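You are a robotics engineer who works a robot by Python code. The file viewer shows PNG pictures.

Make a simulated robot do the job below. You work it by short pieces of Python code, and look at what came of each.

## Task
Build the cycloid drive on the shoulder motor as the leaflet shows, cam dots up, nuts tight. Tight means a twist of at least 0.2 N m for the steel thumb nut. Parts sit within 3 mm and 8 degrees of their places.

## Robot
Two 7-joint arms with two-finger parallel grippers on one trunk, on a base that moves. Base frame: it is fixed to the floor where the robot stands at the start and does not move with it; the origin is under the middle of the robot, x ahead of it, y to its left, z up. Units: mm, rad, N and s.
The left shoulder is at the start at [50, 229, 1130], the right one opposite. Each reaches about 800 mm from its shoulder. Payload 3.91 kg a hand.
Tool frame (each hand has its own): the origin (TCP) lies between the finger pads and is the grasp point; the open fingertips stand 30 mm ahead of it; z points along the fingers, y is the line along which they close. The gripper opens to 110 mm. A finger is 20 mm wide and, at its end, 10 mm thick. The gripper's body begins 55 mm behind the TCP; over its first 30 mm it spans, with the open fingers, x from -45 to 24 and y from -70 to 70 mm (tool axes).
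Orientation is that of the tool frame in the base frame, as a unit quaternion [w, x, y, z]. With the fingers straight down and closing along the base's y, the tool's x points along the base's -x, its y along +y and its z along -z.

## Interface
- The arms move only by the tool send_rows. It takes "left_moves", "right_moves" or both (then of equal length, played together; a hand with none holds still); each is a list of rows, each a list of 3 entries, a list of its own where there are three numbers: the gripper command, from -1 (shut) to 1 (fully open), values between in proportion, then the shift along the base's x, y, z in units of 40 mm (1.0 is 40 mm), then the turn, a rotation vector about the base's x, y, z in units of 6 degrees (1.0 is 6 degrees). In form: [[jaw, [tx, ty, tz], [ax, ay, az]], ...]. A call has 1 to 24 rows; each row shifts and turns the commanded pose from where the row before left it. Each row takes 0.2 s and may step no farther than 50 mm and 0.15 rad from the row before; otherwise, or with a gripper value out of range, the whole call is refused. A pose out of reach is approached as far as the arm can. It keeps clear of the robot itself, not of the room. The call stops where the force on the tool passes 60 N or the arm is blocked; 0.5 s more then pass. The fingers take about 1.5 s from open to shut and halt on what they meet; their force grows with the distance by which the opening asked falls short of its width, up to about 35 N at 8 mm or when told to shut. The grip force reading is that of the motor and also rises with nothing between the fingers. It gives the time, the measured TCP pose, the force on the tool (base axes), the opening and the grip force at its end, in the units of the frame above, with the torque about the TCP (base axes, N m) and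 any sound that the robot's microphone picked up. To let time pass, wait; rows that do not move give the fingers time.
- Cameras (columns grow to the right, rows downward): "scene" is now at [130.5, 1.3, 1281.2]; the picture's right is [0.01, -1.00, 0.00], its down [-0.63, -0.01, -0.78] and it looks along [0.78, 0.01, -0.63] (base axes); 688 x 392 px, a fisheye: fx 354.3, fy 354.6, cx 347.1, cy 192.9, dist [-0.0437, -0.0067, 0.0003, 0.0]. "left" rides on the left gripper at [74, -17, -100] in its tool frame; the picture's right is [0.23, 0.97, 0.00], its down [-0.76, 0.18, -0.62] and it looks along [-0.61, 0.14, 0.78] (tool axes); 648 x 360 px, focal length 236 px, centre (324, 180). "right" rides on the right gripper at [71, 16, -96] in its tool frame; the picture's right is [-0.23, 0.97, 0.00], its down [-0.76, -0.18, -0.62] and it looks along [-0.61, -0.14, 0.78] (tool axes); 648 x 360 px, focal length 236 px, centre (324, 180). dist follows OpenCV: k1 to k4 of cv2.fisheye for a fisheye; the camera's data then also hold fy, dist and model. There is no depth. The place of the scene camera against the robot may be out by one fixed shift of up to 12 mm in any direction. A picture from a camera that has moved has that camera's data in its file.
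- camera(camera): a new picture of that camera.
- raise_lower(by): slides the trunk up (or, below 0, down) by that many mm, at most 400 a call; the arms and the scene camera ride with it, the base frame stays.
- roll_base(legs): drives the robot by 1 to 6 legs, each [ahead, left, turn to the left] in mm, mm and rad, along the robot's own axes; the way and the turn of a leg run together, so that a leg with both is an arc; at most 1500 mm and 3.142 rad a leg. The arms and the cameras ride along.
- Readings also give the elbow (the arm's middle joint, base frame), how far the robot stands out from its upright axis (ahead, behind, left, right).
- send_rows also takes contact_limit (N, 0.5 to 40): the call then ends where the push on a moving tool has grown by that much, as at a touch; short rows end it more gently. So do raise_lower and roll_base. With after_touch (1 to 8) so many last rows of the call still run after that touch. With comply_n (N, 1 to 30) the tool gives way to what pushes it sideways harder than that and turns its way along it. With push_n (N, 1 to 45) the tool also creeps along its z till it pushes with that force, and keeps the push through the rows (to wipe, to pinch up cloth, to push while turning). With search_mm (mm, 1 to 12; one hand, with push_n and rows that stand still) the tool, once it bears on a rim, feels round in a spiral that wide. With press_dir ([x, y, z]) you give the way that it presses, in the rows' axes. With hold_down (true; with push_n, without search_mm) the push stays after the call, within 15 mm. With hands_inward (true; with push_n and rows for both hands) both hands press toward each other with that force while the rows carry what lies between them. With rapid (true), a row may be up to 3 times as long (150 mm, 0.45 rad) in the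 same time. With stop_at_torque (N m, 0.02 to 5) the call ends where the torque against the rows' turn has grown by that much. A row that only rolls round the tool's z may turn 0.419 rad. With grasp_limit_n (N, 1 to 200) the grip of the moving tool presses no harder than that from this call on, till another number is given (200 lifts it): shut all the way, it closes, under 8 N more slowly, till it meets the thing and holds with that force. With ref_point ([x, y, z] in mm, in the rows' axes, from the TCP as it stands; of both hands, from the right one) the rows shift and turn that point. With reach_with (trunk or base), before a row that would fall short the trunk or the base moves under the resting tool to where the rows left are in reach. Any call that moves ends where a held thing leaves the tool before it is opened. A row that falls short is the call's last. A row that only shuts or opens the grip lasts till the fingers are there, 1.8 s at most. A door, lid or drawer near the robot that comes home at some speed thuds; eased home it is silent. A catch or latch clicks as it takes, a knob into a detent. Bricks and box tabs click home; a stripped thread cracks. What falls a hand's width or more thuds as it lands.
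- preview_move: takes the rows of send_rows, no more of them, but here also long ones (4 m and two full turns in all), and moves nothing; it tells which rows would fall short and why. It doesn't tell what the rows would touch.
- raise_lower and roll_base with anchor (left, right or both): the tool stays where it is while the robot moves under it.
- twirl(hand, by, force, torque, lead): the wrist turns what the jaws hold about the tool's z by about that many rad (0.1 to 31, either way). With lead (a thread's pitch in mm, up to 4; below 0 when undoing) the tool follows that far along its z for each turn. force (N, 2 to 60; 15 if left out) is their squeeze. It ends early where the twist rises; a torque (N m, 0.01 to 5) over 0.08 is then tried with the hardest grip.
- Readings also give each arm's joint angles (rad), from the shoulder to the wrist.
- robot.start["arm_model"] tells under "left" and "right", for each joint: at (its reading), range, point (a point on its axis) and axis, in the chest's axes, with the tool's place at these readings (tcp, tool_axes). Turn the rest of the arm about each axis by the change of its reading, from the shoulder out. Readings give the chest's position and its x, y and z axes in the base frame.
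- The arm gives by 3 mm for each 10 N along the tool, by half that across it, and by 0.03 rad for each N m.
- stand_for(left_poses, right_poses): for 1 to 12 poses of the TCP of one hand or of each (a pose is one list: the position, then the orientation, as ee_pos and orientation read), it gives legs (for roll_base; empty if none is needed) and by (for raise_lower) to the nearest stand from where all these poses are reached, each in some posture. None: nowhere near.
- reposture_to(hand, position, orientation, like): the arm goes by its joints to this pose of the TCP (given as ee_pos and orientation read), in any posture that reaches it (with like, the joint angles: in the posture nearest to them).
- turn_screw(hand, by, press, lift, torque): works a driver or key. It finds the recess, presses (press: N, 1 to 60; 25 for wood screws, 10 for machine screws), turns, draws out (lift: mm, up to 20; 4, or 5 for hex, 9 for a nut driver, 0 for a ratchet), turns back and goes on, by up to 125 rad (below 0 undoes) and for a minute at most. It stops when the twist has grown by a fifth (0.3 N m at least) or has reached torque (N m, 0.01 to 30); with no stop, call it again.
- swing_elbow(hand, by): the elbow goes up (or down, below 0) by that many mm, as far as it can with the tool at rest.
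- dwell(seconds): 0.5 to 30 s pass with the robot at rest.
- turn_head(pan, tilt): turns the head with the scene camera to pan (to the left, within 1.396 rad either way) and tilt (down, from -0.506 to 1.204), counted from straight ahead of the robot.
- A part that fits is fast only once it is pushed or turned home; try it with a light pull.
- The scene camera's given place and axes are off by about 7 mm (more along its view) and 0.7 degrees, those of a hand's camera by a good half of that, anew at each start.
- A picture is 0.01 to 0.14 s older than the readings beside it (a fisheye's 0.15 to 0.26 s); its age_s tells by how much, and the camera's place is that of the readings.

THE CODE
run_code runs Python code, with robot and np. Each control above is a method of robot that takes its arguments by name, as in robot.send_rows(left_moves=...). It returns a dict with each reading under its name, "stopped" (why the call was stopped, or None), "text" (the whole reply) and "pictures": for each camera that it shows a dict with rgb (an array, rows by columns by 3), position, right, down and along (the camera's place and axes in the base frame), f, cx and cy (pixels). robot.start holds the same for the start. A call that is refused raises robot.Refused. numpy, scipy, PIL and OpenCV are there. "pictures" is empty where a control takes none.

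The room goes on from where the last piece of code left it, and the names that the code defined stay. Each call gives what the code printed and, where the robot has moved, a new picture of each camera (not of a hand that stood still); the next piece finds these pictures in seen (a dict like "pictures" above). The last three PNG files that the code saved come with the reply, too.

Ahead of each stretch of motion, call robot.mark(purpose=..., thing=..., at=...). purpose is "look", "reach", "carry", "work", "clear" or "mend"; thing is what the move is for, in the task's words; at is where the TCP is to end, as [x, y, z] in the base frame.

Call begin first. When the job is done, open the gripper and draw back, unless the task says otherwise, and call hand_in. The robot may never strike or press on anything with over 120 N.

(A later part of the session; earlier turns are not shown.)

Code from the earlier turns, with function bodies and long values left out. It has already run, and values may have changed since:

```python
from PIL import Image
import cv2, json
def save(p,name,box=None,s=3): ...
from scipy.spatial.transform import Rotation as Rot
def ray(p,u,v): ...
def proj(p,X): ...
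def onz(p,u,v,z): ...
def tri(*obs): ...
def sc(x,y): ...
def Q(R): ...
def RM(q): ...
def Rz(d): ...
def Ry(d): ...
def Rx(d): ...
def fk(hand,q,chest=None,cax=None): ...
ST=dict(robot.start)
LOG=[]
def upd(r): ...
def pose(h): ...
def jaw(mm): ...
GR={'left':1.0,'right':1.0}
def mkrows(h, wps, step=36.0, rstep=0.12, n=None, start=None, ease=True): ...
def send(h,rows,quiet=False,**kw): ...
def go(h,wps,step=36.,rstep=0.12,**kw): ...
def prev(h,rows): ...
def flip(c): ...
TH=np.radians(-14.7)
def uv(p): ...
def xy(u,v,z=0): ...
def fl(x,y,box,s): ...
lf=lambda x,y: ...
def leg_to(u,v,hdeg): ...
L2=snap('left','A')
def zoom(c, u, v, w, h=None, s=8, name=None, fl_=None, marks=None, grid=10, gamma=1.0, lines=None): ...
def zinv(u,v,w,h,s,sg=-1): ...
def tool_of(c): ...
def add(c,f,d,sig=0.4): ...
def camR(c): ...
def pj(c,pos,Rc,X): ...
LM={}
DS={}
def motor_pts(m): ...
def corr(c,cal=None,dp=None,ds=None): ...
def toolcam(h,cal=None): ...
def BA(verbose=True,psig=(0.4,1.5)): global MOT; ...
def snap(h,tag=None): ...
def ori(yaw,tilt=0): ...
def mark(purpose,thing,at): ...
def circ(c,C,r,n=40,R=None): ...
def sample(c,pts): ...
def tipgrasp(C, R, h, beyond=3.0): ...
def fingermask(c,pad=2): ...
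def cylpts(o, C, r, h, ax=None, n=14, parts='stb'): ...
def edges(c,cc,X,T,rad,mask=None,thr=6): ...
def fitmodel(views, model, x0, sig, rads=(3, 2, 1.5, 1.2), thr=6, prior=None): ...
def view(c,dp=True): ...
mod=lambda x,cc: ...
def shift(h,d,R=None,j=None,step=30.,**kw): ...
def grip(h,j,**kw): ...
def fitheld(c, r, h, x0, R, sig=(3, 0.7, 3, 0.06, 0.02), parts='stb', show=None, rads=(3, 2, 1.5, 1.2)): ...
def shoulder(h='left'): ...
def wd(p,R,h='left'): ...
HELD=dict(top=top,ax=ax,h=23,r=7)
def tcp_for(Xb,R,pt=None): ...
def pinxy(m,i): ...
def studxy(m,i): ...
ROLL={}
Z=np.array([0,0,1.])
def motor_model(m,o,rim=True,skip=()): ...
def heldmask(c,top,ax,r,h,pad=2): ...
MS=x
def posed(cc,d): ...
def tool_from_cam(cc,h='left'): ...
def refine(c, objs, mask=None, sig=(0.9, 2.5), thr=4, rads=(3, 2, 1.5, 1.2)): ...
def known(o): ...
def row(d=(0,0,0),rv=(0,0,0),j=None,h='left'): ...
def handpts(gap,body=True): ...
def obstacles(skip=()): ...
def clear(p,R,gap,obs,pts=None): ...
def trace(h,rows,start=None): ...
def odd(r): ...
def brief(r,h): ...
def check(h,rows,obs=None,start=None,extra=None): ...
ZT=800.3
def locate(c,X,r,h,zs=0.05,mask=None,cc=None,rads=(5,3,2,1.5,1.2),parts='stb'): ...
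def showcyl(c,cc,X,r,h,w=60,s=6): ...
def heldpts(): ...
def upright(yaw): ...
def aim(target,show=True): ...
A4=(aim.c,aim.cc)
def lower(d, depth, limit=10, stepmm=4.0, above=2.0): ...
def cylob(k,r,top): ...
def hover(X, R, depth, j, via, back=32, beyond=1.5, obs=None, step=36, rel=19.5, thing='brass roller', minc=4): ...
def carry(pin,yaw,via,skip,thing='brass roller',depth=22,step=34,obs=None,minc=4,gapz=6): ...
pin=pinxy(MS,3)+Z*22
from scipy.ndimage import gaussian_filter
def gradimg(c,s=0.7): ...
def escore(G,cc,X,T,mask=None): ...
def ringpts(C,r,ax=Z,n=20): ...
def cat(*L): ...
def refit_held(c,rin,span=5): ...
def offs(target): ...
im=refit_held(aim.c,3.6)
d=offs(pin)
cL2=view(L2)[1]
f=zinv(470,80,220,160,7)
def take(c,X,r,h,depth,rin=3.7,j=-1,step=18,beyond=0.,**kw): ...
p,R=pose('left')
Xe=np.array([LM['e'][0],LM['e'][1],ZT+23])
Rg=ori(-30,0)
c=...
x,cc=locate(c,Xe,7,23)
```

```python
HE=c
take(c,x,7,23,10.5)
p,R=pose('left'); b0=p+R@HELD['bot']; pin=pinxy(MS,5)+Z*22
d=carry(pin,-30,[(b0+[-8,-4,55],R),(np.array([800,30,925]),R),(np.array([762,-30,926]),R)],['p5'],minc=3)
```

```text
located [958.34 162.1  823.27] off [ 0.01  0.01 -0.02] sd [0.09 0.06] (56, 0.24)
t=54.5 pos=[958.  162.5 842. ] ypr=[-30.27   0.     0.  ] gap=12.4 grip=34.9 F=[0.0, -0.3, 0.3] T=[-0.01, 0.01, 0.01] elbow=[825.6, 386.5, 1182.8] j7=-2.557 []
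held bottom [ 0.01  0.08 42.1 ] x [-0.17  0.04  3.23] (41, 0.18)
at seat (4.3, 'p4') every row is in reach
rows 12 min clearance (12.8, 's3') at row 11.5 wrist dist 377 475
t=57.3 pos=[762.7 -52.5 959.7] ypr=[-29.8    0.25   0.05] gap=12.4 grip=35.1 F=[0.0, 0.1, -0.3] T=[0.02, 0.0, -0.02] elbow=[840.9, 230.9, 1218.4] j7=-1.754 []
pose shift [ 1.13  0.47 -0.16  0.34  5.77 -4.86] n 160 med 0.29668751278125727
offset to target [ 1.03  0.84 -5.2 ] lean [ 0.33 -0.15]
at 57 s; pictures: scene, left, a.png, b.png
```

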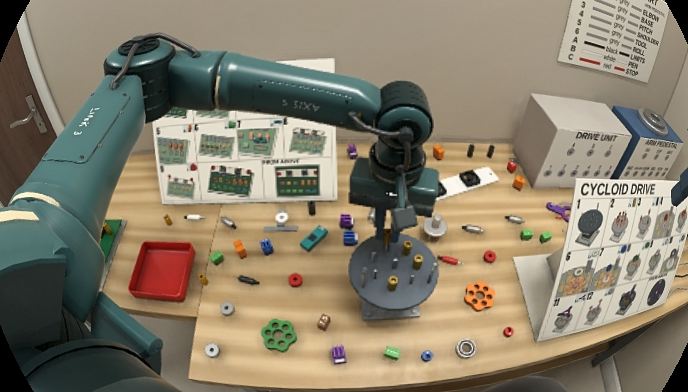

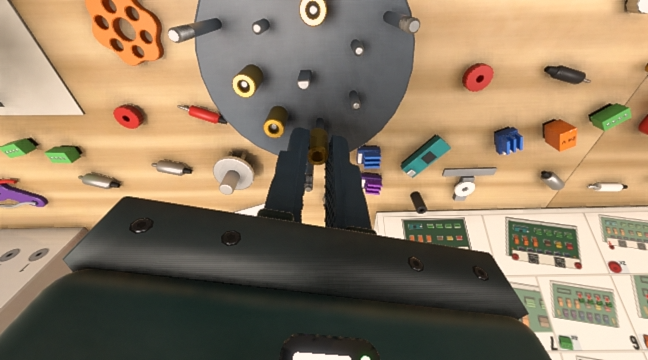

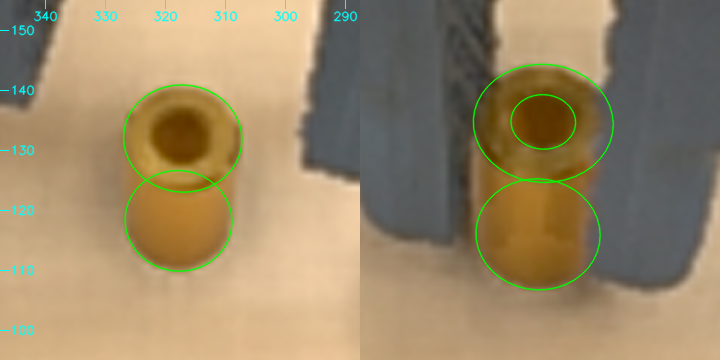

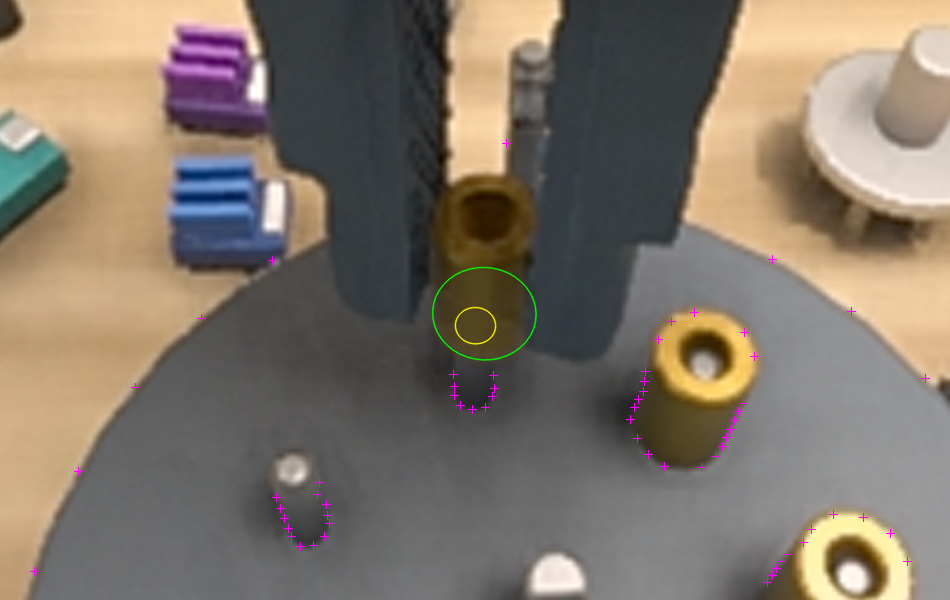

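```python
A8=(aim.c,aim.cc)
mark('work','brass roller',pose('left')[0]+d-Z*22)
dep=lower(d,21.0)
if dep>18:
    A9=snap('left'); ROLL[5]=True
    p,R=pose('left'); Xd=np.array([LM['d'][0],LM['d'][1],ZT+23]); Rg=ori(-8,0)
    c=hover(Xd,Rg,10.5,27,[(p+[0,0,52],R,None),(np.array([960,280,960]),ori(-12,0),jaw(27)),(np.array([Xd[0]-3,Xd[1]-3,905]),Rg,None)],minc=1.5)
    x,cc=locate(c,Xd,7,23); Image.fromarray(showcyl(c,cc,x,7,23)).save('a.png')
```

```text
t=59.3 pos=[763.3 -51.2 933.5] ypr=[-29.77   0.3   -0.2 ] gap=12.4 grip=35.0 F=[-3.6, -1.2, 2.1] T=[-0.04, 0.07, 0.03] elbow=[841.6, 228.2, 1207.5] j7=-1.759 []
moved [  0.6   1.3 -26.2] depth 21.0 of 21.0
rows 16 min clearance (14.7, 's3') at row 0.0 wrist dist 374 510
at grasp (348.0, 'plate') every row is in reach
t=63.8 pos=[1014.3  358.6  876.6] ypr=[-8.26 -0.22  0.13] gap=27.3 grip=0.1 F=[0.2, -0.9, -0.6] T=[0.02, -0.01, 0.0] elbow=[780.4, 482.5, 1208.5] j7=-2.735 []
located [1013.99  358.96  823.29] off [ 0.7   0.52 -0.01] sd [0.11 0.05] (54, 0.19)
at 64 s; pictures: scene, left, a.png
```

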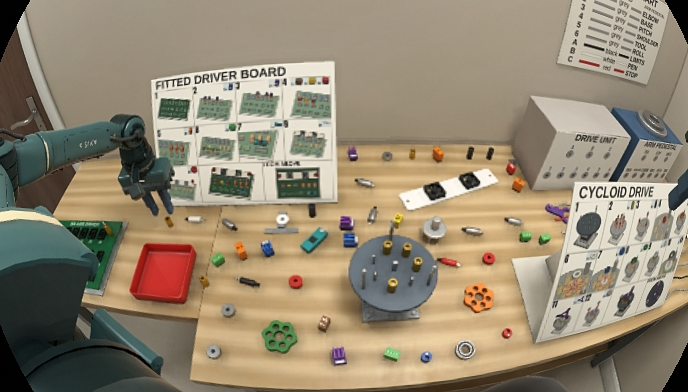

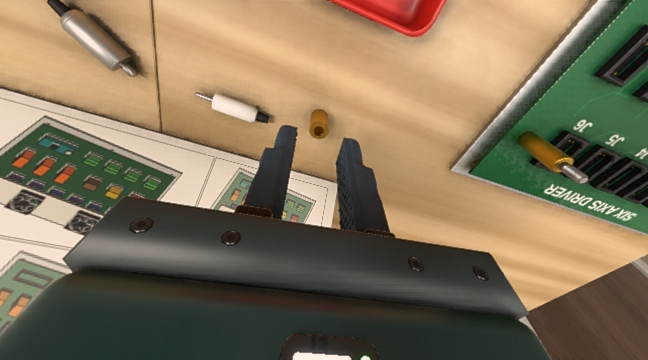

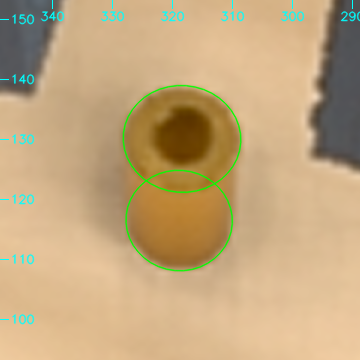

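```python
HD=c
take(c,x,7,23,10.5)
p,R=pose('left'); b0=p+R@HELD['bot']; pin=pinxy(MS,7)+Z*22
d=carry(pin,-52,[(b0+[-12,-10,60],R),(np.array([800,70,930]),ori(-45)),(np.array([745,-12,928]),ori(-52))],['p7'],minc=3)
```

```text
located [1014.01  358.96  823.27] off [ 0.01 -0.   -0.01] sd [0.11 0.05] (54, 0.18)
t=65.9 pos=[1015.3  360.4  842.4] ypr=[-8.26 -0.22  0.13] gap=12.3 grip=35.1 F=[-0.5, 0.2, 2.6] T=[0.02, 0.03, 0.0] elbow=[789.2, 467.1, 1197.7] j7=-2.77 []
held bottom [ 0.24  0.07 41.51] x [-0.11  0.16  3.21] (43, 0.19)
at seat (4.3, 'p1') every row is in reach
rows 17 min clearance (9.4, 's1') at row 16.5 wrist dist 348 516
t=69.8 pos=[719.5 -15.7 957.4] ypr=[-51.7   -0.15  -0.05] gap=12.3 grip=34.6 F=[0.2, 0.5, -0.7] T=[0.0, 0.04, -0.03] elbow=[842.4, 251.5, 1220.0] j7=-1.962 []
pose shift [ 0.97  0.71 -1.52 -0.41  1.11 -1.17] n 147 med 0.30319970317966016
offset to target [ 1.43  0.35 -3.4 ] lean [0.15 0.15]
at 70 s; pictures: scene, left, a.png, b.png
```

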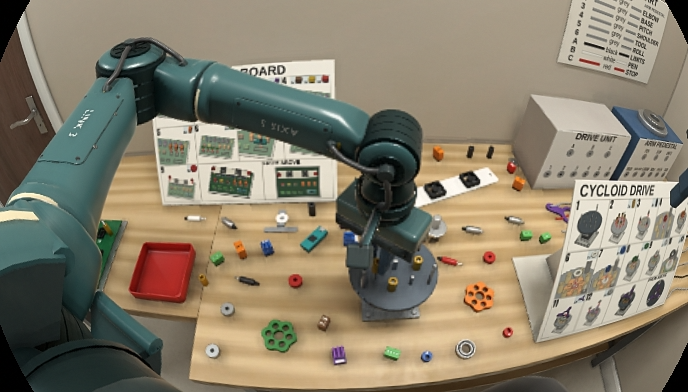

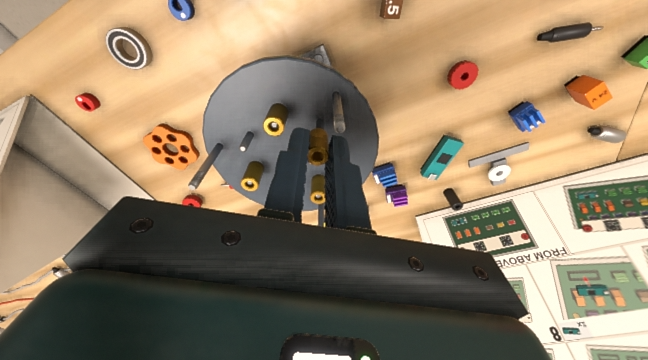

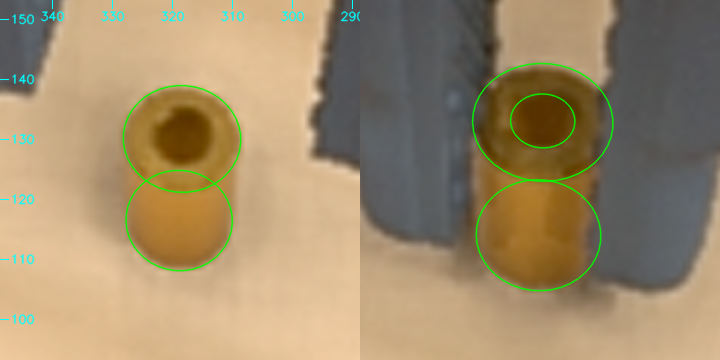

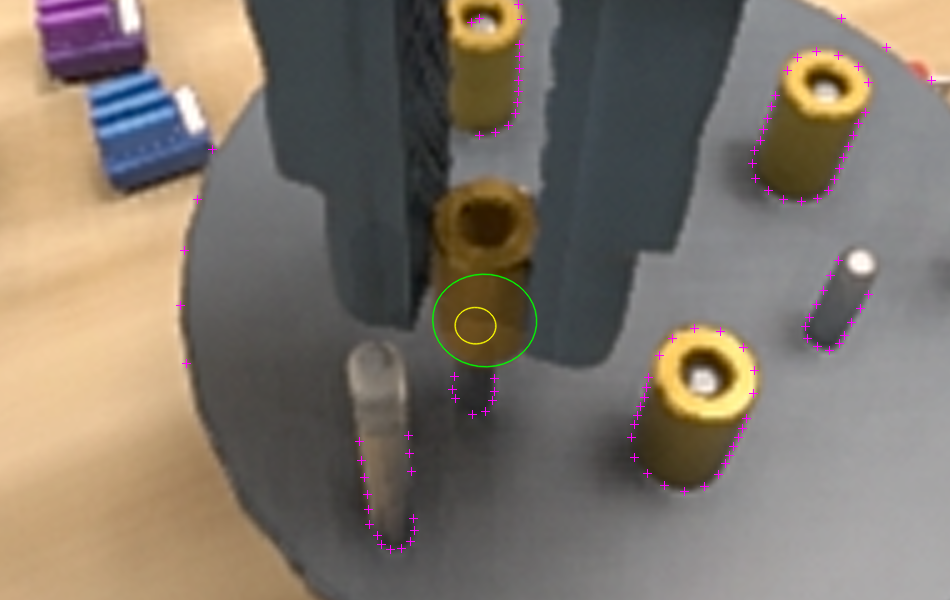

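```python
mark('work','brass roller',pose('left')[0]+d-Z*22)
dep=lower(d,21.0)
if dep>18:
    snap('left'); ROLL[7]=True
    p,R=pose('left'); Xc=np.array([LM['c'][0],LM['c'][1],ZT+23]); Rg=ori(-40,0)
    c=hover(Xc,Rg,10.5,27,[(p+[0,0,56],R,None),(np.array([815,215,960]),ori(-42,0),jaw(27)),(np.array([Xc[0]-1,Xc[1]-3,905]),Rg,None)],minc=1.5)
    x,cc=locate(c,Xc,7,23); Image.fromarray(showcyl(c,cc,x,7,23)).save('a.png')
```

```text
t=71.5 pos=[721.8 -14.  933.3] ypr=[-51.7   -0.15  -0.05] gap=12.3 grip=34.9 F=[-0.4, -1.0, -0.7] T=[0.01, 0.02, -0.02] elbow=[841.6, 247.8, 1207.2] j7=-1.965 []
moved [  2.3   1.7 -24.1] depth 20.7 of 21.0
rows 12 min clearance (11.0, 's1') at row 0.0 wrist dist 293 358
at grasp (193.1, 'plate') every row is in reach
t=75.2 pos=[840.  275.9 875.2] ypr=[-40.35  -0.5    0.31] gap=27.4 grip=0.0 F=[-1.0, 0.4, 0.4] T=[0.02, 0.0, 0.0] elbow=[743.6, 518.1, 1214.2] j7=-2.58 []
located [840.73 276.91 823.3 ] off [ 0.89  0.11 -0.  ] sd [0.07 0.05] (56, 0.17)
at 75 s; pictures: scene, left, a.png
```

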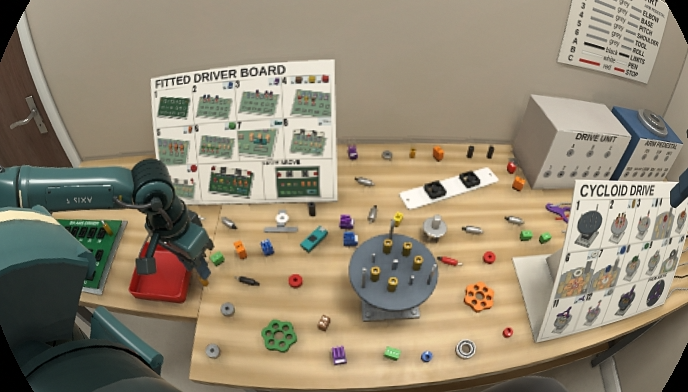

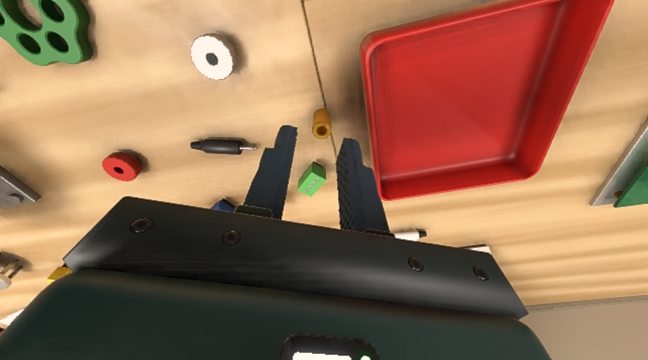

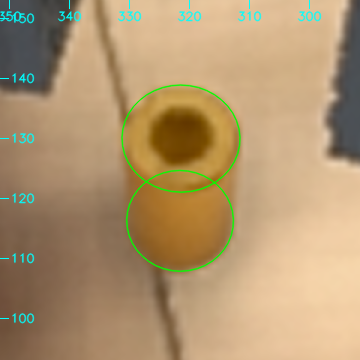

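```python
HC=c
take(c,x,7,23,10.5)
p,R=pose('left'); b0=p+R@HELD['bot']; pin=pinxy(MS,2)+Z*22
d=carry(pin,-78,[(b0+[-5,-12,60],R),(np.array([775,60,932]),ori(-65)),(np.array([735,-40,930]),ori(-78)),(np.array([703,-60,926]),ori(-78))],['p2'],minc=3)
```

```text
located [840.72 276.91 823.29] off [-0.01 -0.01 -0.  ] sd [0.07 0.05] (55, 0.16)
t=76.8 pos=[840.4 279.1 842.2] ypr=[-40.35  -0.39   0.27] gap=12.3 grip=35.3 F=[0.6, -0.6, -0.2] T=[0.0, -0.05, -0.01] elbow=[753.8, 506.5, 1208.8] j7=-2.552 []
held bottom [-0.84  0.05 42.39] x [0.39 0.2  4.02] (45, 0.21)
at seat (8.8, 'p3') every row is in reach
rows 15 min clearance (12.8, 'shaft') at row 13.0 wrist dist 310 389
t=80.3 pos=[693.7 -63.5 959.4] ypr=[-77.66  -0.18   0.14] gap=12.3 grip=34.8 F=[-0.3, -0.1, 0.1] T=[0.03, -0.01, 0.02] elbow=[831.2, 192.5, 1226.1] j7=-2.356 []
pose shift [-1.13 -0.77 -1.43  0.65 -6.77 -0.49] n 168 med 0.29065769901379535
offset to target [ 1.65  1.31 -3.54] lean [-0.12 -0.02]
at 80 s; pictures: scene, left, a.png, b.png
```

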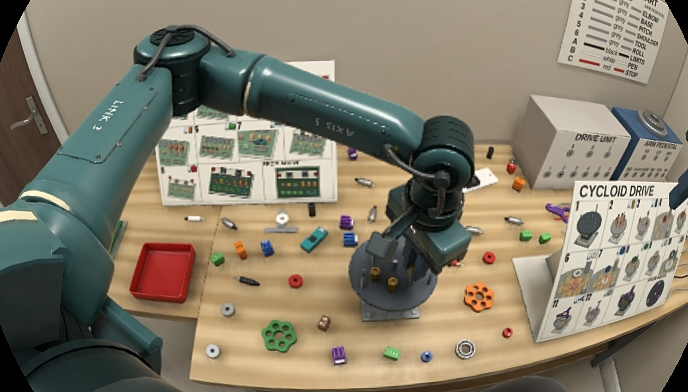

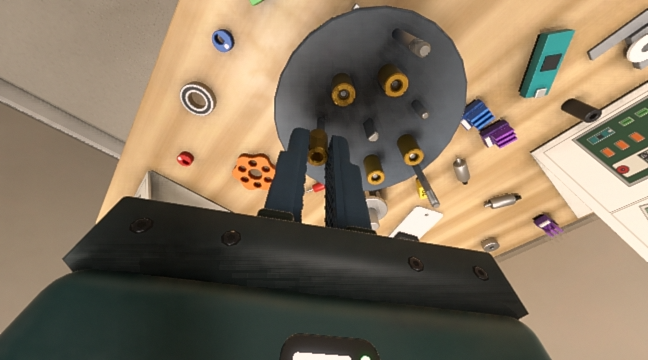

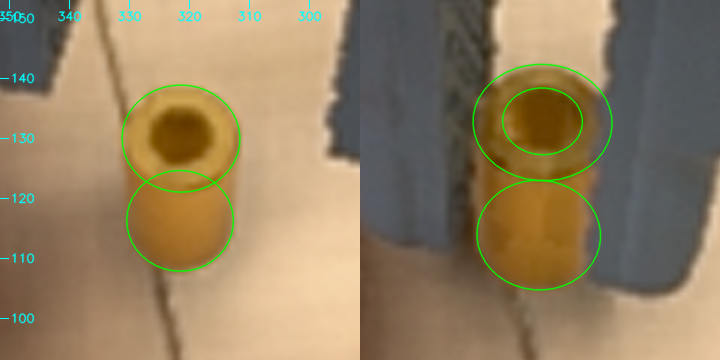

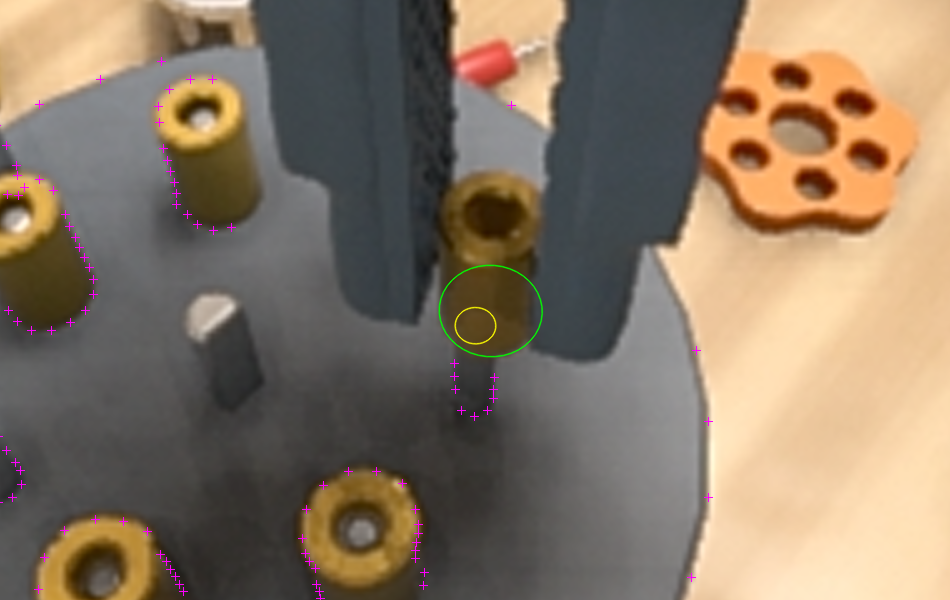

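```python
mark('work','brass roller',pose('left')[0]+d-Z*22)
dep=lower(d,21.0)
if dep>18:
    A10=snap('left'); ROLL[2]=True
    p,R=pose('left'); W=xy(880,95,1000)
    mark('clear','brass roller',p+Z*50); grip('left',jaw(19.5),quiet=True)
    rows=mkrows('left',[(p+[0,0,56],R,None),(W,ori(-18,10),jaw(27))]); check('left',rows)
    mark('reach','brass roller',LM['f']+[0,0,18]); send('left',rows)
    Sx=snap('scene','before B')
    print(robot.stand_for(left_poses=[list(map(float,tipgrasp(LM[k],ori(-25,15),815)))+Q(ori(-25,15)) for k in('f','sp2','sp3')])['text'])
    print(leg_to(302,-79,-50))
    zoom(Sx,400,260,140,110,6,'a.png',grid=0)
```

```text
t=82.1 pos=[695.7 -63.2 936.3] ypr=[-77.66  -0.09   0.07] gap=12.3 grip=34.8 F=[-1.5, 0.3, -0.1] T=[0.03, 0.03, -0.03] elbow=[827.9, 191.6, 1213.5] j7=-2.36 []
moved [  2.    0.3 -23.1] depth 19.6 of 21.0
rows 12 min clearance (3.4, 'p2') at row 0.0 wrist dist 386 512
t=85.5 pos=[ 874.  -130.3  999.2] ypr=[-18.02  -9.75   0.04] gap=27.3 grip=0.1 F=[0.9, 0.0, 0.6] T=[-0.02, 0.0, -0.03] elbow=[826.4, 174.7, 1238.1] j7=-1.847 []
legs: [[150.0, -300.0, 0.0], [0.0, 0.0, -1.047]]
by: -200.0
[186.8129065210704, -242.51731027598777, -0.43422802604033117]
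at 86 s; pictures: scene, left, a.png
```

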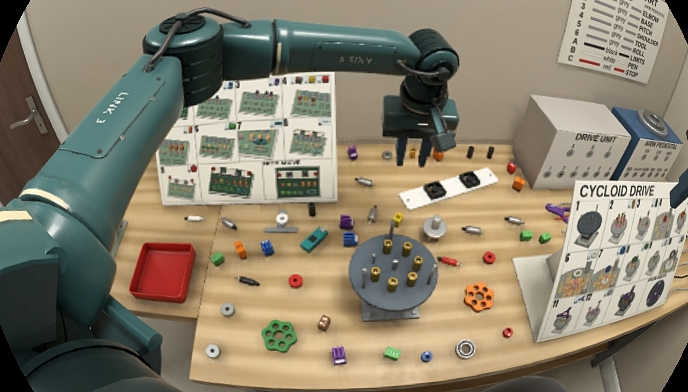

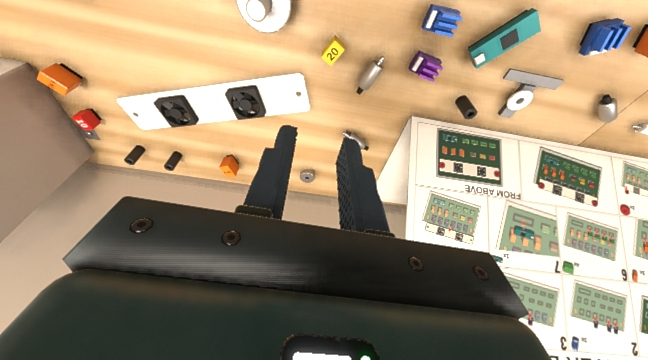

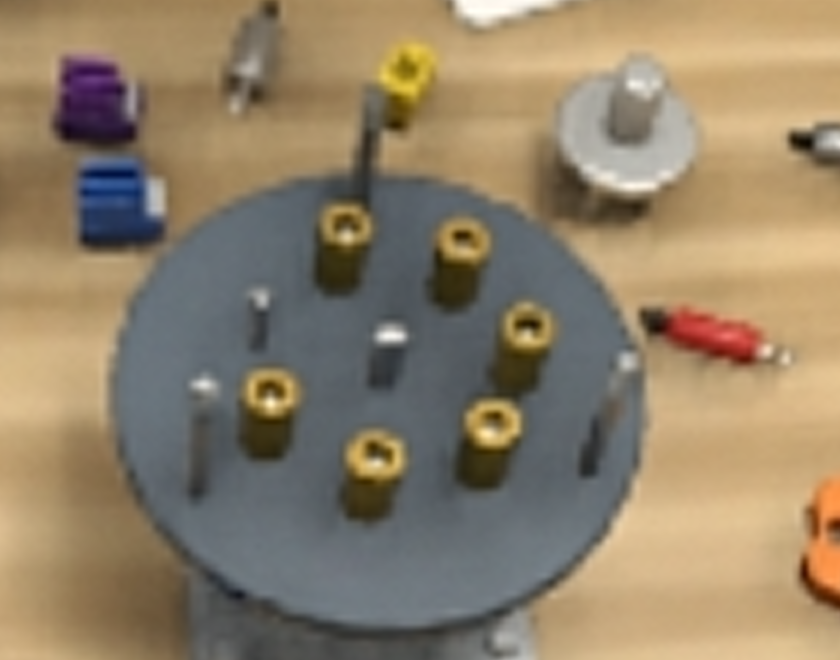

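```python
def legs_to(pts):
    keep=list(ST['robot x, y, heading']); out=[]
    for u_,v_,h_ in pts:
        out.append(leg_to(u_,v_,h_)); q=xy(u_,v_); ST['robot x, y, heading']=[q[0],q[1],TH+np.radians(h_)]
    ST['robot x, y, heading']=keep; return out
legs=legs_to([(298,73,-37.5),(300,-79,-50)]); print(legs)
r=upd(robot.roll_base(legs=legs,anchor='left')); brief(r,'left'); STAND=2
print(uv(ST['robot x, y, heading']),np.degrees(ST['robot x, y, heading'][2]-TH),uv(shoulder()),shoulder(),ST['left_joint angles'])
c=snap('left','B'); cc=corr(c)
zoom(c,300,120,420,160,3.5,'a.png',marks=proj(cc,[LM[k] for k in('f','sp2','sp3','nut3','h1','h2','sp1','washer','carrier')]),grid=0)
```

```text
[[75.79152880194222, -131.83607712230966, -0.21606186954104], [106.76632397809526, -108.63160469556657, -0.21816615649929116]]
t=92.6 pos=[ 873.3 -131.7  999. ] ypr=[-18.49  -9.89  -0.02] gap=27.3 grip=0.0 F=[0.9, 0.7, 0.0] T=[0.03, -0.01, -0.02] elbow=[695.3, 141.3, 1193.8] j7=-2.328 []
[298.69 -74.54] -50.21611818832227 [506.52  32.33] [ 498.14  -97.26 1225.56] [1.768, 2.089, -1.817, 2.068, -1.819, 1.431, -2.328]
at 93 s; pictures: scene, right, a.png
```

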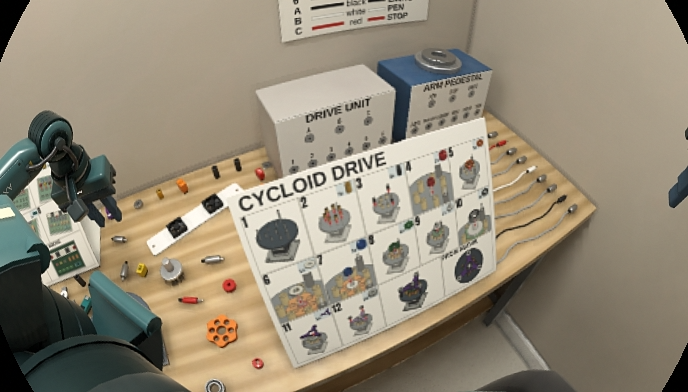

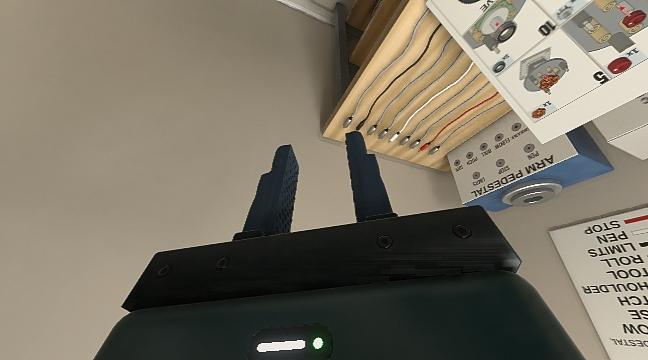

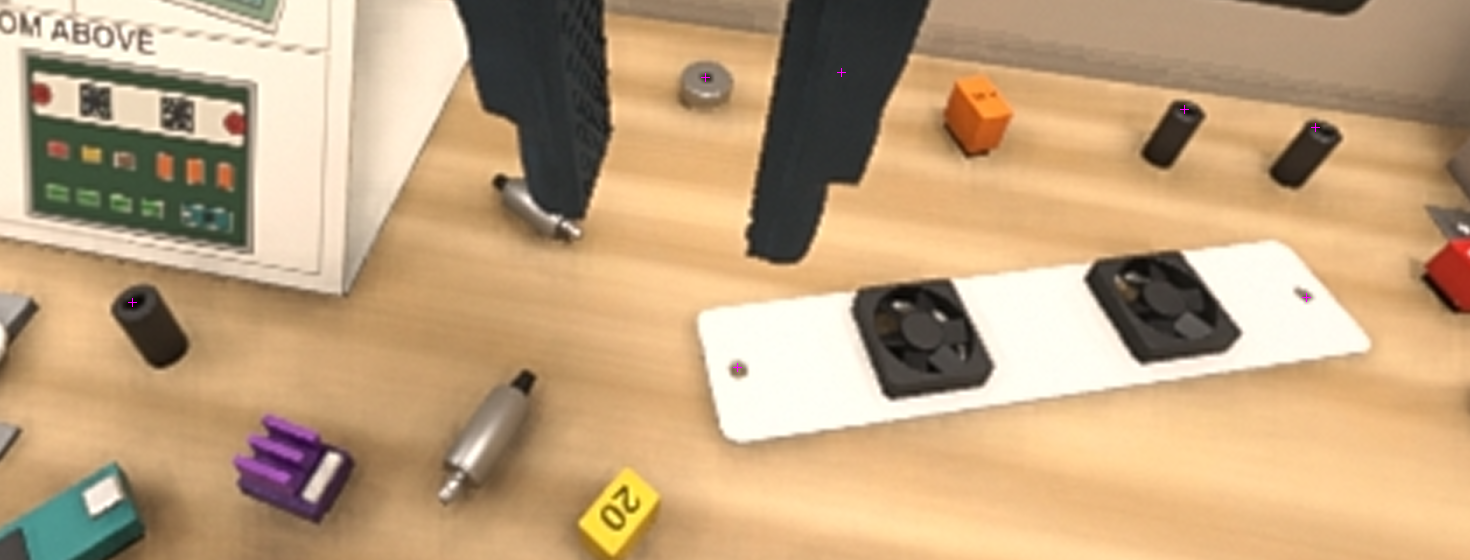

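```python
def longrows(h,wps):
    p,R=pose(h); rows=[]
    for q,Rn in wps:
        rows.append([GR[h],[float(x) for x in (np.array(q)-p)/40],[float(x) for x in np.degrees(Rot.from_matrix(Rn@R.T).as_rotvec())/6]]); p,R=np.array(q),Rn
    return rows
Xf=np.array([LM['f'][0],LM['f'][1],ZT+23])
for nm,X,tilt,yaw0 in(('f',Xf,10,-18),('sp2',LM['sp2'],14,-25),('sp3',LM['sp3'],18,-28)):
    R=ori(yaw0,tilt); g=tipgrasp(X,R,X[2]-11); print(nm,X,wd(g,R),prev('left',longrows('left',[(g,R)])))
for nm,X,tilt,h_ in(('p6',pinxy(MS,6),10,22),('s3',studxy(MS,3),18,52),('s1',studxy(MS,1),14,52)):
    for yaw in(-60,-40,-20,0,40,75,105):
        R=ori(yaw,tilt); g=tipgrasp(X,R,X[2]+h_+6+12); g2=g-Z*(h_+6)
        print(nm,yaw,wd(g,R),clear(g2+Z*(7 if nm[0]=='s' else 0),R,19,obstacles([nm,'plate'])),prev('left',longrows('left',[(g,R),(g2,R)]))[:150].replace('\n',' | '))
```

```text
f [1067.12 -244.95  823.3 ] 587 every row is in reach
sp2 [1027.49 -394.62  829.86] 590 every row is in reach
sp3 [1015.68 -453.13  826.58] 598 every row is in reach
p6 -60 269 (6.1, 'p7') left hand would fall short: row 1 (row 1: joint 7 at its end (1 is at the shoulder); short by 40.0 mm and 0.157 rad; another posture of the arm reache
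p6 -40 258 (8.3, 'p5') every row is in reach
p6 -20 249 (2.2, 'p5') every row is in reach
p6 0 243 (1.7, 'p5') every row is in reach
p6 40 244 (3.1, 'p5') every row is in reach
p6 75 259 (4.3, 'p7') every row is in reach
p6 105 276 (0.7, 'p7') every row is in reach
s3 -60 274 (6.4, 'p5') left hand would fall short: row 1, 2 (row 1: joint 7 at its end (1 is at the shoulder); short by 28.0 mm and 0.157 rad; another posture of the arm rea
s3 -40 254 (9.4, 'p4') every row is in reach
s3 -20 238 (8.8, 'p5') every row is in reach
s3 0 230 (5.0, 'p5') every row is in reach
s3 40 243 (-2.8, 'p5') every row is in reach
s3 75 277 (-2.5, 'p5') every row is in reach
s3 105 309 (-0.6, 'p5') every row is in reach
s1 -60 245 (5.1, 'p7') left hand would fall short: row 1, 2 (row 1: joint 2, 7 at its end (1 is at the shoulder); short by 71.0 mm and 0.227 rad; another posture of the arm 
s1 -40 228 (0.8, 'p7') left hand would fall short: row 1 (row 1: joint 2 at its end (1 is at the shoulder); short by 53.0 mm and 0.087 rad; another posture of the arm reache
s1 -20 212 (-1.7, 'p7') left hand would fall short: row 1, 2 (row 1: joint 2, 4 at its end (1 is at the shoulder); short by 53.0 mm and 0.017 rad; another posture of the arm 
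s1 0 201 (-3.4, 'p7') left hand would fall short: row 1, 2 (row 1: joint 2, 4 at its end (1 is at the shoulder); short by 55.0 mm and 0.087 rad; the last pose is in reach w
s1 40 196 (-4.9, 'p7') left hand would fall short: row 1, 2 (row 1: joint 2, 4 at its end (1 is at the shoulder); short by 59.0 mm and 0.279 rad; the last pose is in reach w
s1 75 214 (3.5, 'p7') left hand would fall short: row 1, 2 (row 1: joint 4 at its end (1 is at the shoulder); short by 33.0 mm and 0.262 rad; another posture of the arm rea
s1 105 239 (9.0, 'p7') every row is in reach
at 93 s; pictures: scene
```

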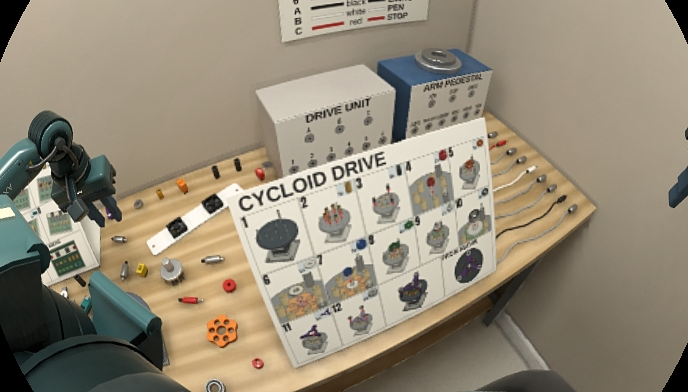

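```python
p,R=pose('left'); Rg=ori(-18,10); g=tipgrasp(Xf,Rg,Xf[2]-11,1); 
c=hover(Xf,Rg,11,27,[(g-Rg[:,2]*70,Rg,None)],rel=None,beyond=1)
x,cc=locate(c,Xf,7,23); Image.fromarray(showcyl(c,cc,x,7,23)).save('a.png')
```

```text
rows 8 min clearance (115.5, 's3') at row 0.5 wrist dist 379 570
at grasp (205.7, 'plate') every row is in reach
t=94.8 pos=[1057.  -240.3  872.7] ypr=[-17.99 -10.14  -0.25] gap=27.3 grip=0.0 F=[-0.6, -0.4, 0.2] T=[-0.02, 0.01, 0.0] elbow=[806.0, -81.4, 1201.6] j7=-2.747 []
located [1063.69 -246.61  823.28] off [-3.43 -1.65 -0.02] sd [0.09 0.06] (54, 0.24)
at 95 s; pictures: scene, left, a.png
```

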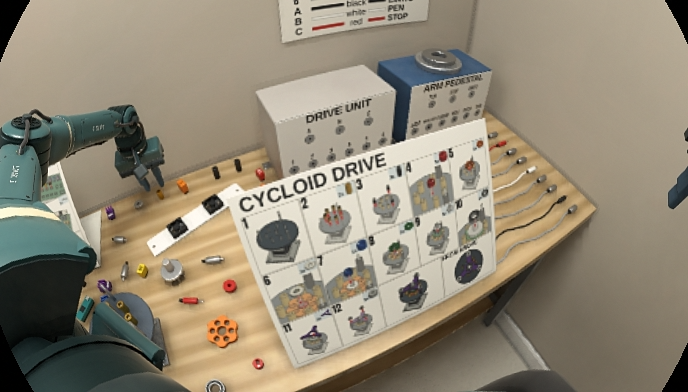

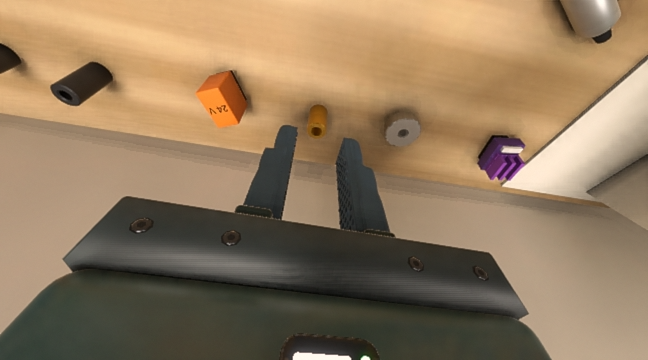

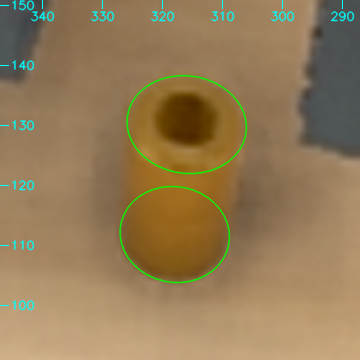

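```python
HF=c
def carry(pin,yaw,via,skip,thing='brass roller',depth=22,step=34,obs=None,minc=4,gapz=6.5):
    Rp=upright(yaw); wps=[(tcp_for(v[0],v[1]),v[1]) for v in via]+[(tcp_for(pin+Z*gapz,Rp),Rp)]
    rows=mkrows('left',wps,step=step); ob={**obstacles(skip),**(obs or {})}; pv=prev('left',rows[:24])
    print('at seat',clear(tcp_for(pin-Z*depth,Rp),Rp,2*HELD['r']+5,{k:v for k,v in ob.items() if k!='plate'}),pv)
    if check('left',rows,ob,extra=heldpts())<minc or 'every row' not in pv: raise RuntimeError('clearance')
    mark('carry',thing,tcp_for(pin-Z*depth,Rp)); send('left',rows); d=aim(pin); Image.fromarray(aim.im).save('b.png'); return d
take(c,x,7,23,10.5,beyond=0.5)
p,R=pose('left'); b0=p+R@HELD['bot']; pin=pinxy(MS,6)+Z*22
d=carry(pin,-40,[(b0+[-18,6,55],R),(np.array([850,-55,930]),upright(-25)),(np.array([785,-15,929]),upright(-37))],['p6'],minc=3)
```

```text
located [1063.7  -246.6   823.27] off [ 0.01  0.   -0.02] sd [0.09 0.06] (54, 0.23)
t=96.2 pos=[1060.3 -243.3  842. ] ypr=[-18.03 -10.32   0.13] gap=12.9 grip=34.7 F=[0.6, 0.1, -0.6] T=[-0.02, 0.01, -0.01] elbow=[804.4, -102.2, 1183.1] j7=-2.812 []
held bottom [ 2.89  0.01 42.27] x [0.26 0.07 3.08] (39, 0.15)
at seat (9.8, 'p7') every row is in reach
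rows 15 min clearance (18.2, 'p7') at row 14.5 wrist dist 257 575
t=99.8 pos=[746.5 -20.  961.8] ypr=[-40.02 -10.2   -0.19] gap=12.6 grip=34.7 F=[-0.3, 0.0, 0.1] T=[0.0, 0.0, 0.01] elbow=[573.9, 181.7, 1340.8] j7=-2.831 []
pose shift [ 0.59  1.02  0.3   0.96  9.7  -1.06] n 193 med 0.30107778685482645
offset to target [ 1.4   0.7  -6.11] lean [0.76 0.23]
at 100 s; pictures: scene, left, a.png, b.png
```

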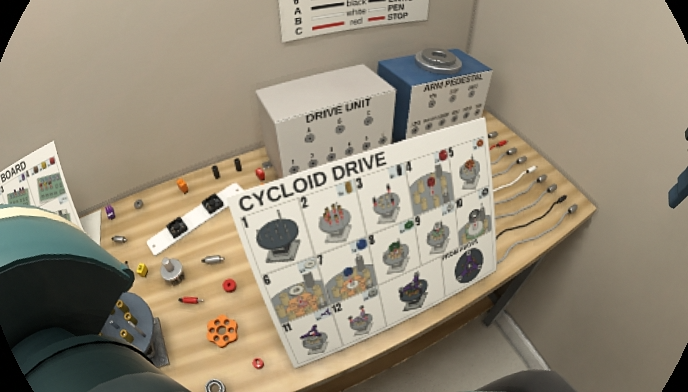

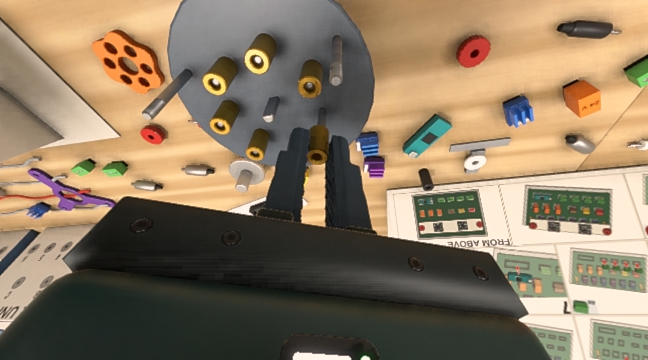

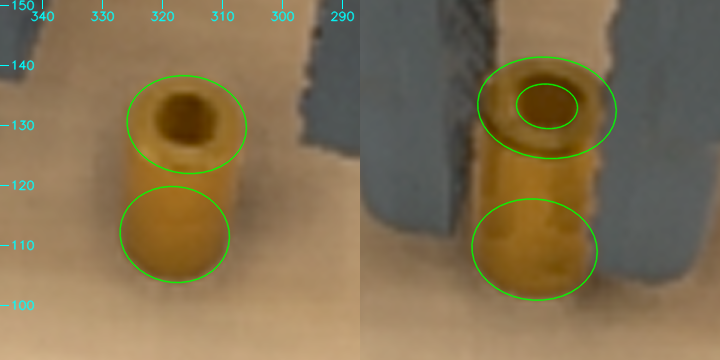

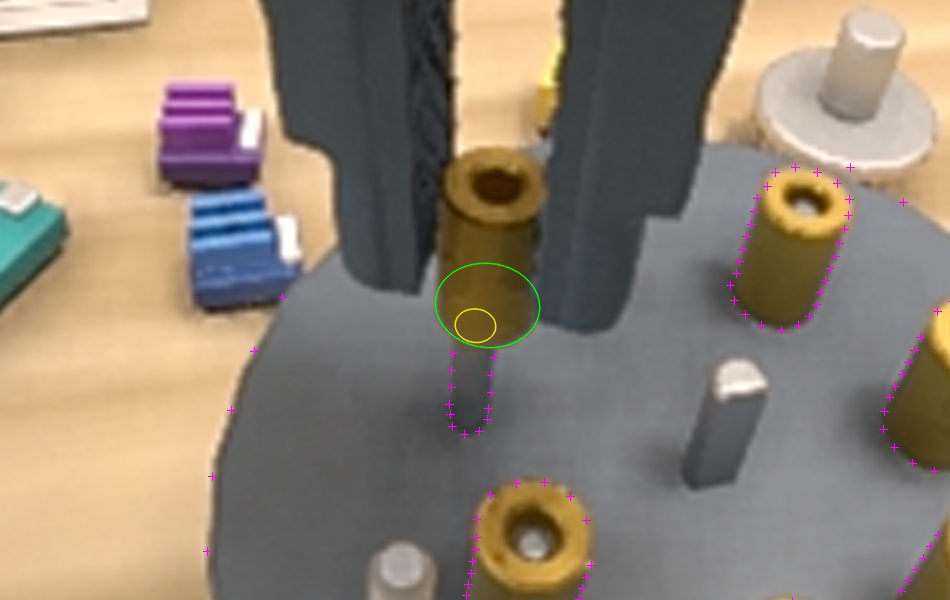

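```python
A11=(aim.c,aim.cc)
mark('work','brass roller',pose('left')[0]+d-Z*22)
dep=lower(d,21.0)
A12=snap('left')
cB=[c_ for c_ in LOG if c_.get('tag')=='B'][0]
x1,sd,q=fitmodel([view(HE),view(cB),view(L2),(A8[0],A8[1],fingermask(A8[0])),(A4[0],A4[1],fingermask(A4[0]))],mod,[*LM['sp1'][:2],831,7,30],[3,3,3,1,3],rads=(4,3,2,1.5)); print('sp1',x1,sd,q)
x2,sd,q=fitmodel([view(HF),view(cB)],mod,[*LM['sp2'][:2],831,7,30],[3,3,3,1,3],rads=(5,3,2,1.5)); print('sp2',x2,sd,q)
x3,_=locate(cB,[LM['sp3'][0],LM['sp3'][1],x1[2]],x1[3],x1[4])
Image.fromarray(np.hstack([showcyl(HE,view(HE)[1],x1[:3],x1[3],x1[4]),showcyl(HF,view(HF)[1],x2[:3],x2[3],x2[4],w=72,s=5),zoom(A12,320,140,60,60,6)])).save('a.png')
```

```text
t=101.6 pos=[747.2 -18.8 934.8] ypr=[-39.92 -10.06  -0.13] gap=12.6 grip=34.8 F=[-1.9, 0.9, -0.1] T=[0.04, 0.05, -0.05] elbow=[620.2, 152.5, 1361.3] j7=-2.635 []
moved [  0.7   1.2 -27. ] depth 20.9 of 21.0
sp1 [954.12  35.79 830.77   7.12  31.01] [0.04 0.03 0.12 0.03 0.17] (271, 0.13)
sp2 [1026.94 -396.38  828.92    6.97   30.88] [0.19 0.28 0.23 0.06 0.28] (81, 0.11)
located [1009.32 -450.05  830.76] off [-6.36  3.08 -0.  ] sd [0.14 0.19] (56, 0.13)
at 102 s; pictures: scene, left, a.png
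```

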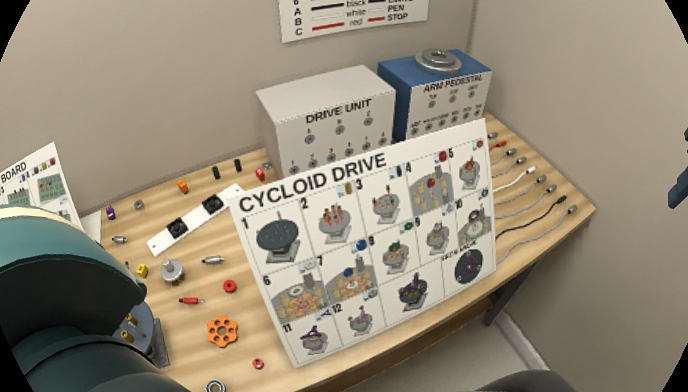

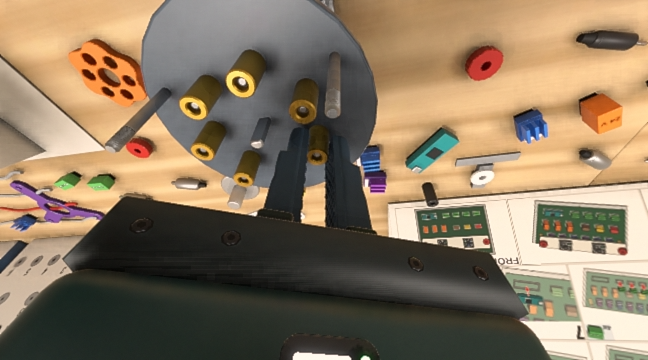

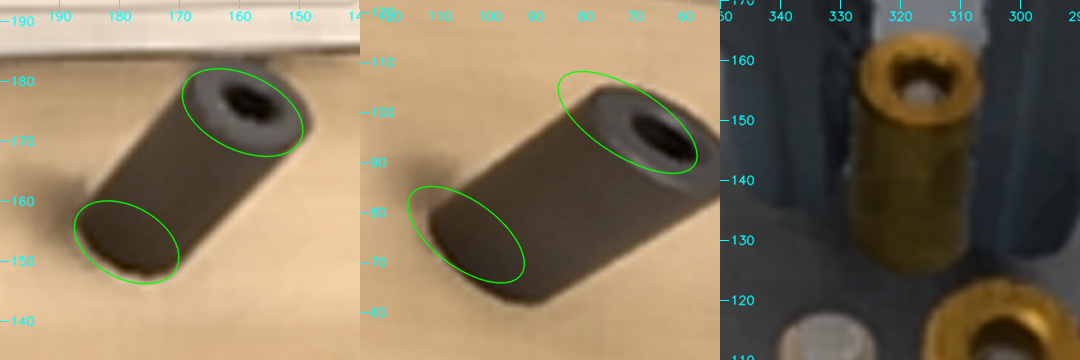

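```python
ROLL[6]=True
cc=corr(cB); print('box side',uv(onz(cc,28,60,800)),uv(onz(cc,92,150,800)))
x1,sd,q=fitmodel([view(HE)],lambda x,k:cylpts(k['position'],np.array([x[0],x[1],ZT+x[3]]),x[2],x[3]),[954,35.8,7,33],[3,3,1,3],rads=(3,2,1.5)); print('sp1',x1,sd,q)
SPR,SPH=7.,round(x1[3],1)
X3=np.array([x3[0]+1,x3[1]-1,ZT+SPH]); print(uv(X3))
p,R=pose('left'); Rg=ori(-35,17); g=tipgrasp(X3,Rg,X3[2]-11,1)
c=hover(X3,Rg,11,27,[(p+[0,0,56],R,None),(np.array([930,-300,975]),ori(-35,15),jaw(27)),(g-Rg[:,2]*65,Rg,None)],beyond=1,minc=1.5,thing='black spacer')
x,cc=locate(c,X3,7,SPH); Image.fromarray(showcyl(c,cc,x,7,SPH)).save('a.png')
```

```text
box side [ 960.8  -260.31] [1108.89 -266.3 ]
sp1 [954.48  35.06   7.18  31.62] [0.07 0.13 0.04 0.19] (51, 0.09)
[1091.71 -179.91]
rows 17 min clearance (14.0, 's3') at row 2.5 wrist dist 249 573
at grasp (292.8, 'plate') every row is in reach
t=107.0 pos=[ 996.8 -442.7  879.6] ypr=[-34.88 -17.07   0.18] gap=26.9 grip=0.0 F=[0.4, -0.1, -0.2] T=[0.0, 0.02, -0.03] elbow=[762.0, -175.1, 1085.9] j7=-2.777 []
located [1007.04 -449.98  831.91] off [-3.28  1.07  0.01] sd [0.08 0.06] (56, 0.13)
at 107 s; pictures: scene, left, a.png
```

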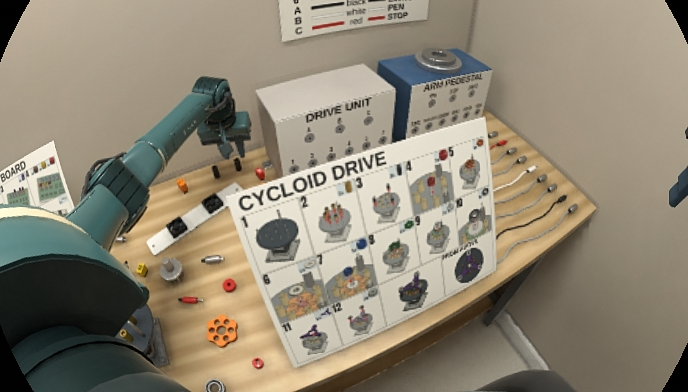

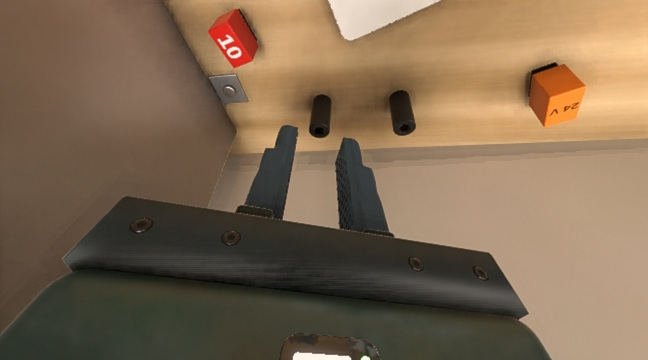

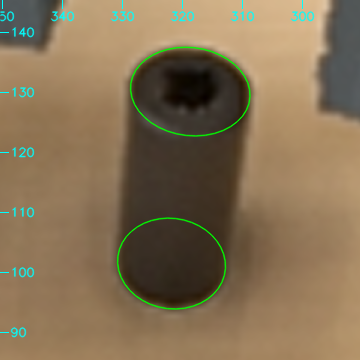

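```python
HS3=c
p,Rt=tool_from_cam(cc); g=tipgrasp(x,Rt,x[2]-11,1); HP=handpts(27)@Rt.T+g
print('hand min v',min(uv(q_)[1] for q_ in HP if q_[2]<1000),'box',uv(onz(cc,236,133,800)),uv(onz(cc,170,10,800)))
x2,_=locate(c,[1024,-394,ZT+SPH],7,SPH)
if min(uv(q_)[1] for q_ in HP if q_[2]<1000)-uv(onz(cc,236,133,800))[1]>5:
    take(c,x,7,SPH,11,rin=3.3,beyond=1)
    p,R=pose('left'); b0=p+R@HELD['bot']; pin=studxy(MS,3)+Z*52
    d=carry(pin,-37,[(b0+[-18,18,50],R),(np.array([900,-250,935]),R),(np.array([810,-90,955]),R)],['s3'],thing='black spacer',depth=47,minc=3,gapz=7)
```

```text
hand min v -252.27062839976858 box [1116.27 -263.87] [1018.11 -259.78]
located [1022.91 -394.45  831.92] off [-1.09 -0.45  0.02] sd [0.09 0.06] (56, 0.26)
located [1007.03 -449.98  831.92] off [-0.01 -0.    0.01] sd [0.08 0.06] (56, 0.16)
t=108.5 pos=[1003.1 -446.1  850. ] ypr=[-34.88 -17.07   0.18] gap=13.0 grip=34.9 F=[-0.5, 0.0, -0.2] T=[-0.05, 0.02, -0.02] elbow=[756.0, -196.0, 1085.2] j7=-2.848 []
held bottom [ 7.31  0.07 49.08] x [-0.07  0.17  3.15] (39, 0.22)
at seat (10.0, 'p4') every row is in reach
rows 16 min clearance (37.7, 'p5') at row 15.5 wrist dist 250 584
t=112.2 pos=[776.5 -59.3 997.7] ypr=[-37.14 -17.17  -0.18] gap=12.9 grip=35.1 F=[0.1, -0.3, 0.0] T=[0.02, 0.02, 0.02] elbow=[637.6, 67.7, 1448.4] j7=-2.449 []
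pose shift [-1.38  0.1   0.19  0.2  -1.21  0.48] n 111 med 0.29259605531662636
offset to target [ 2.26 -1.5  -7.77] lean [0.01 0.22]
at 112 s; pictures: scene, left, a.png, b.png
```

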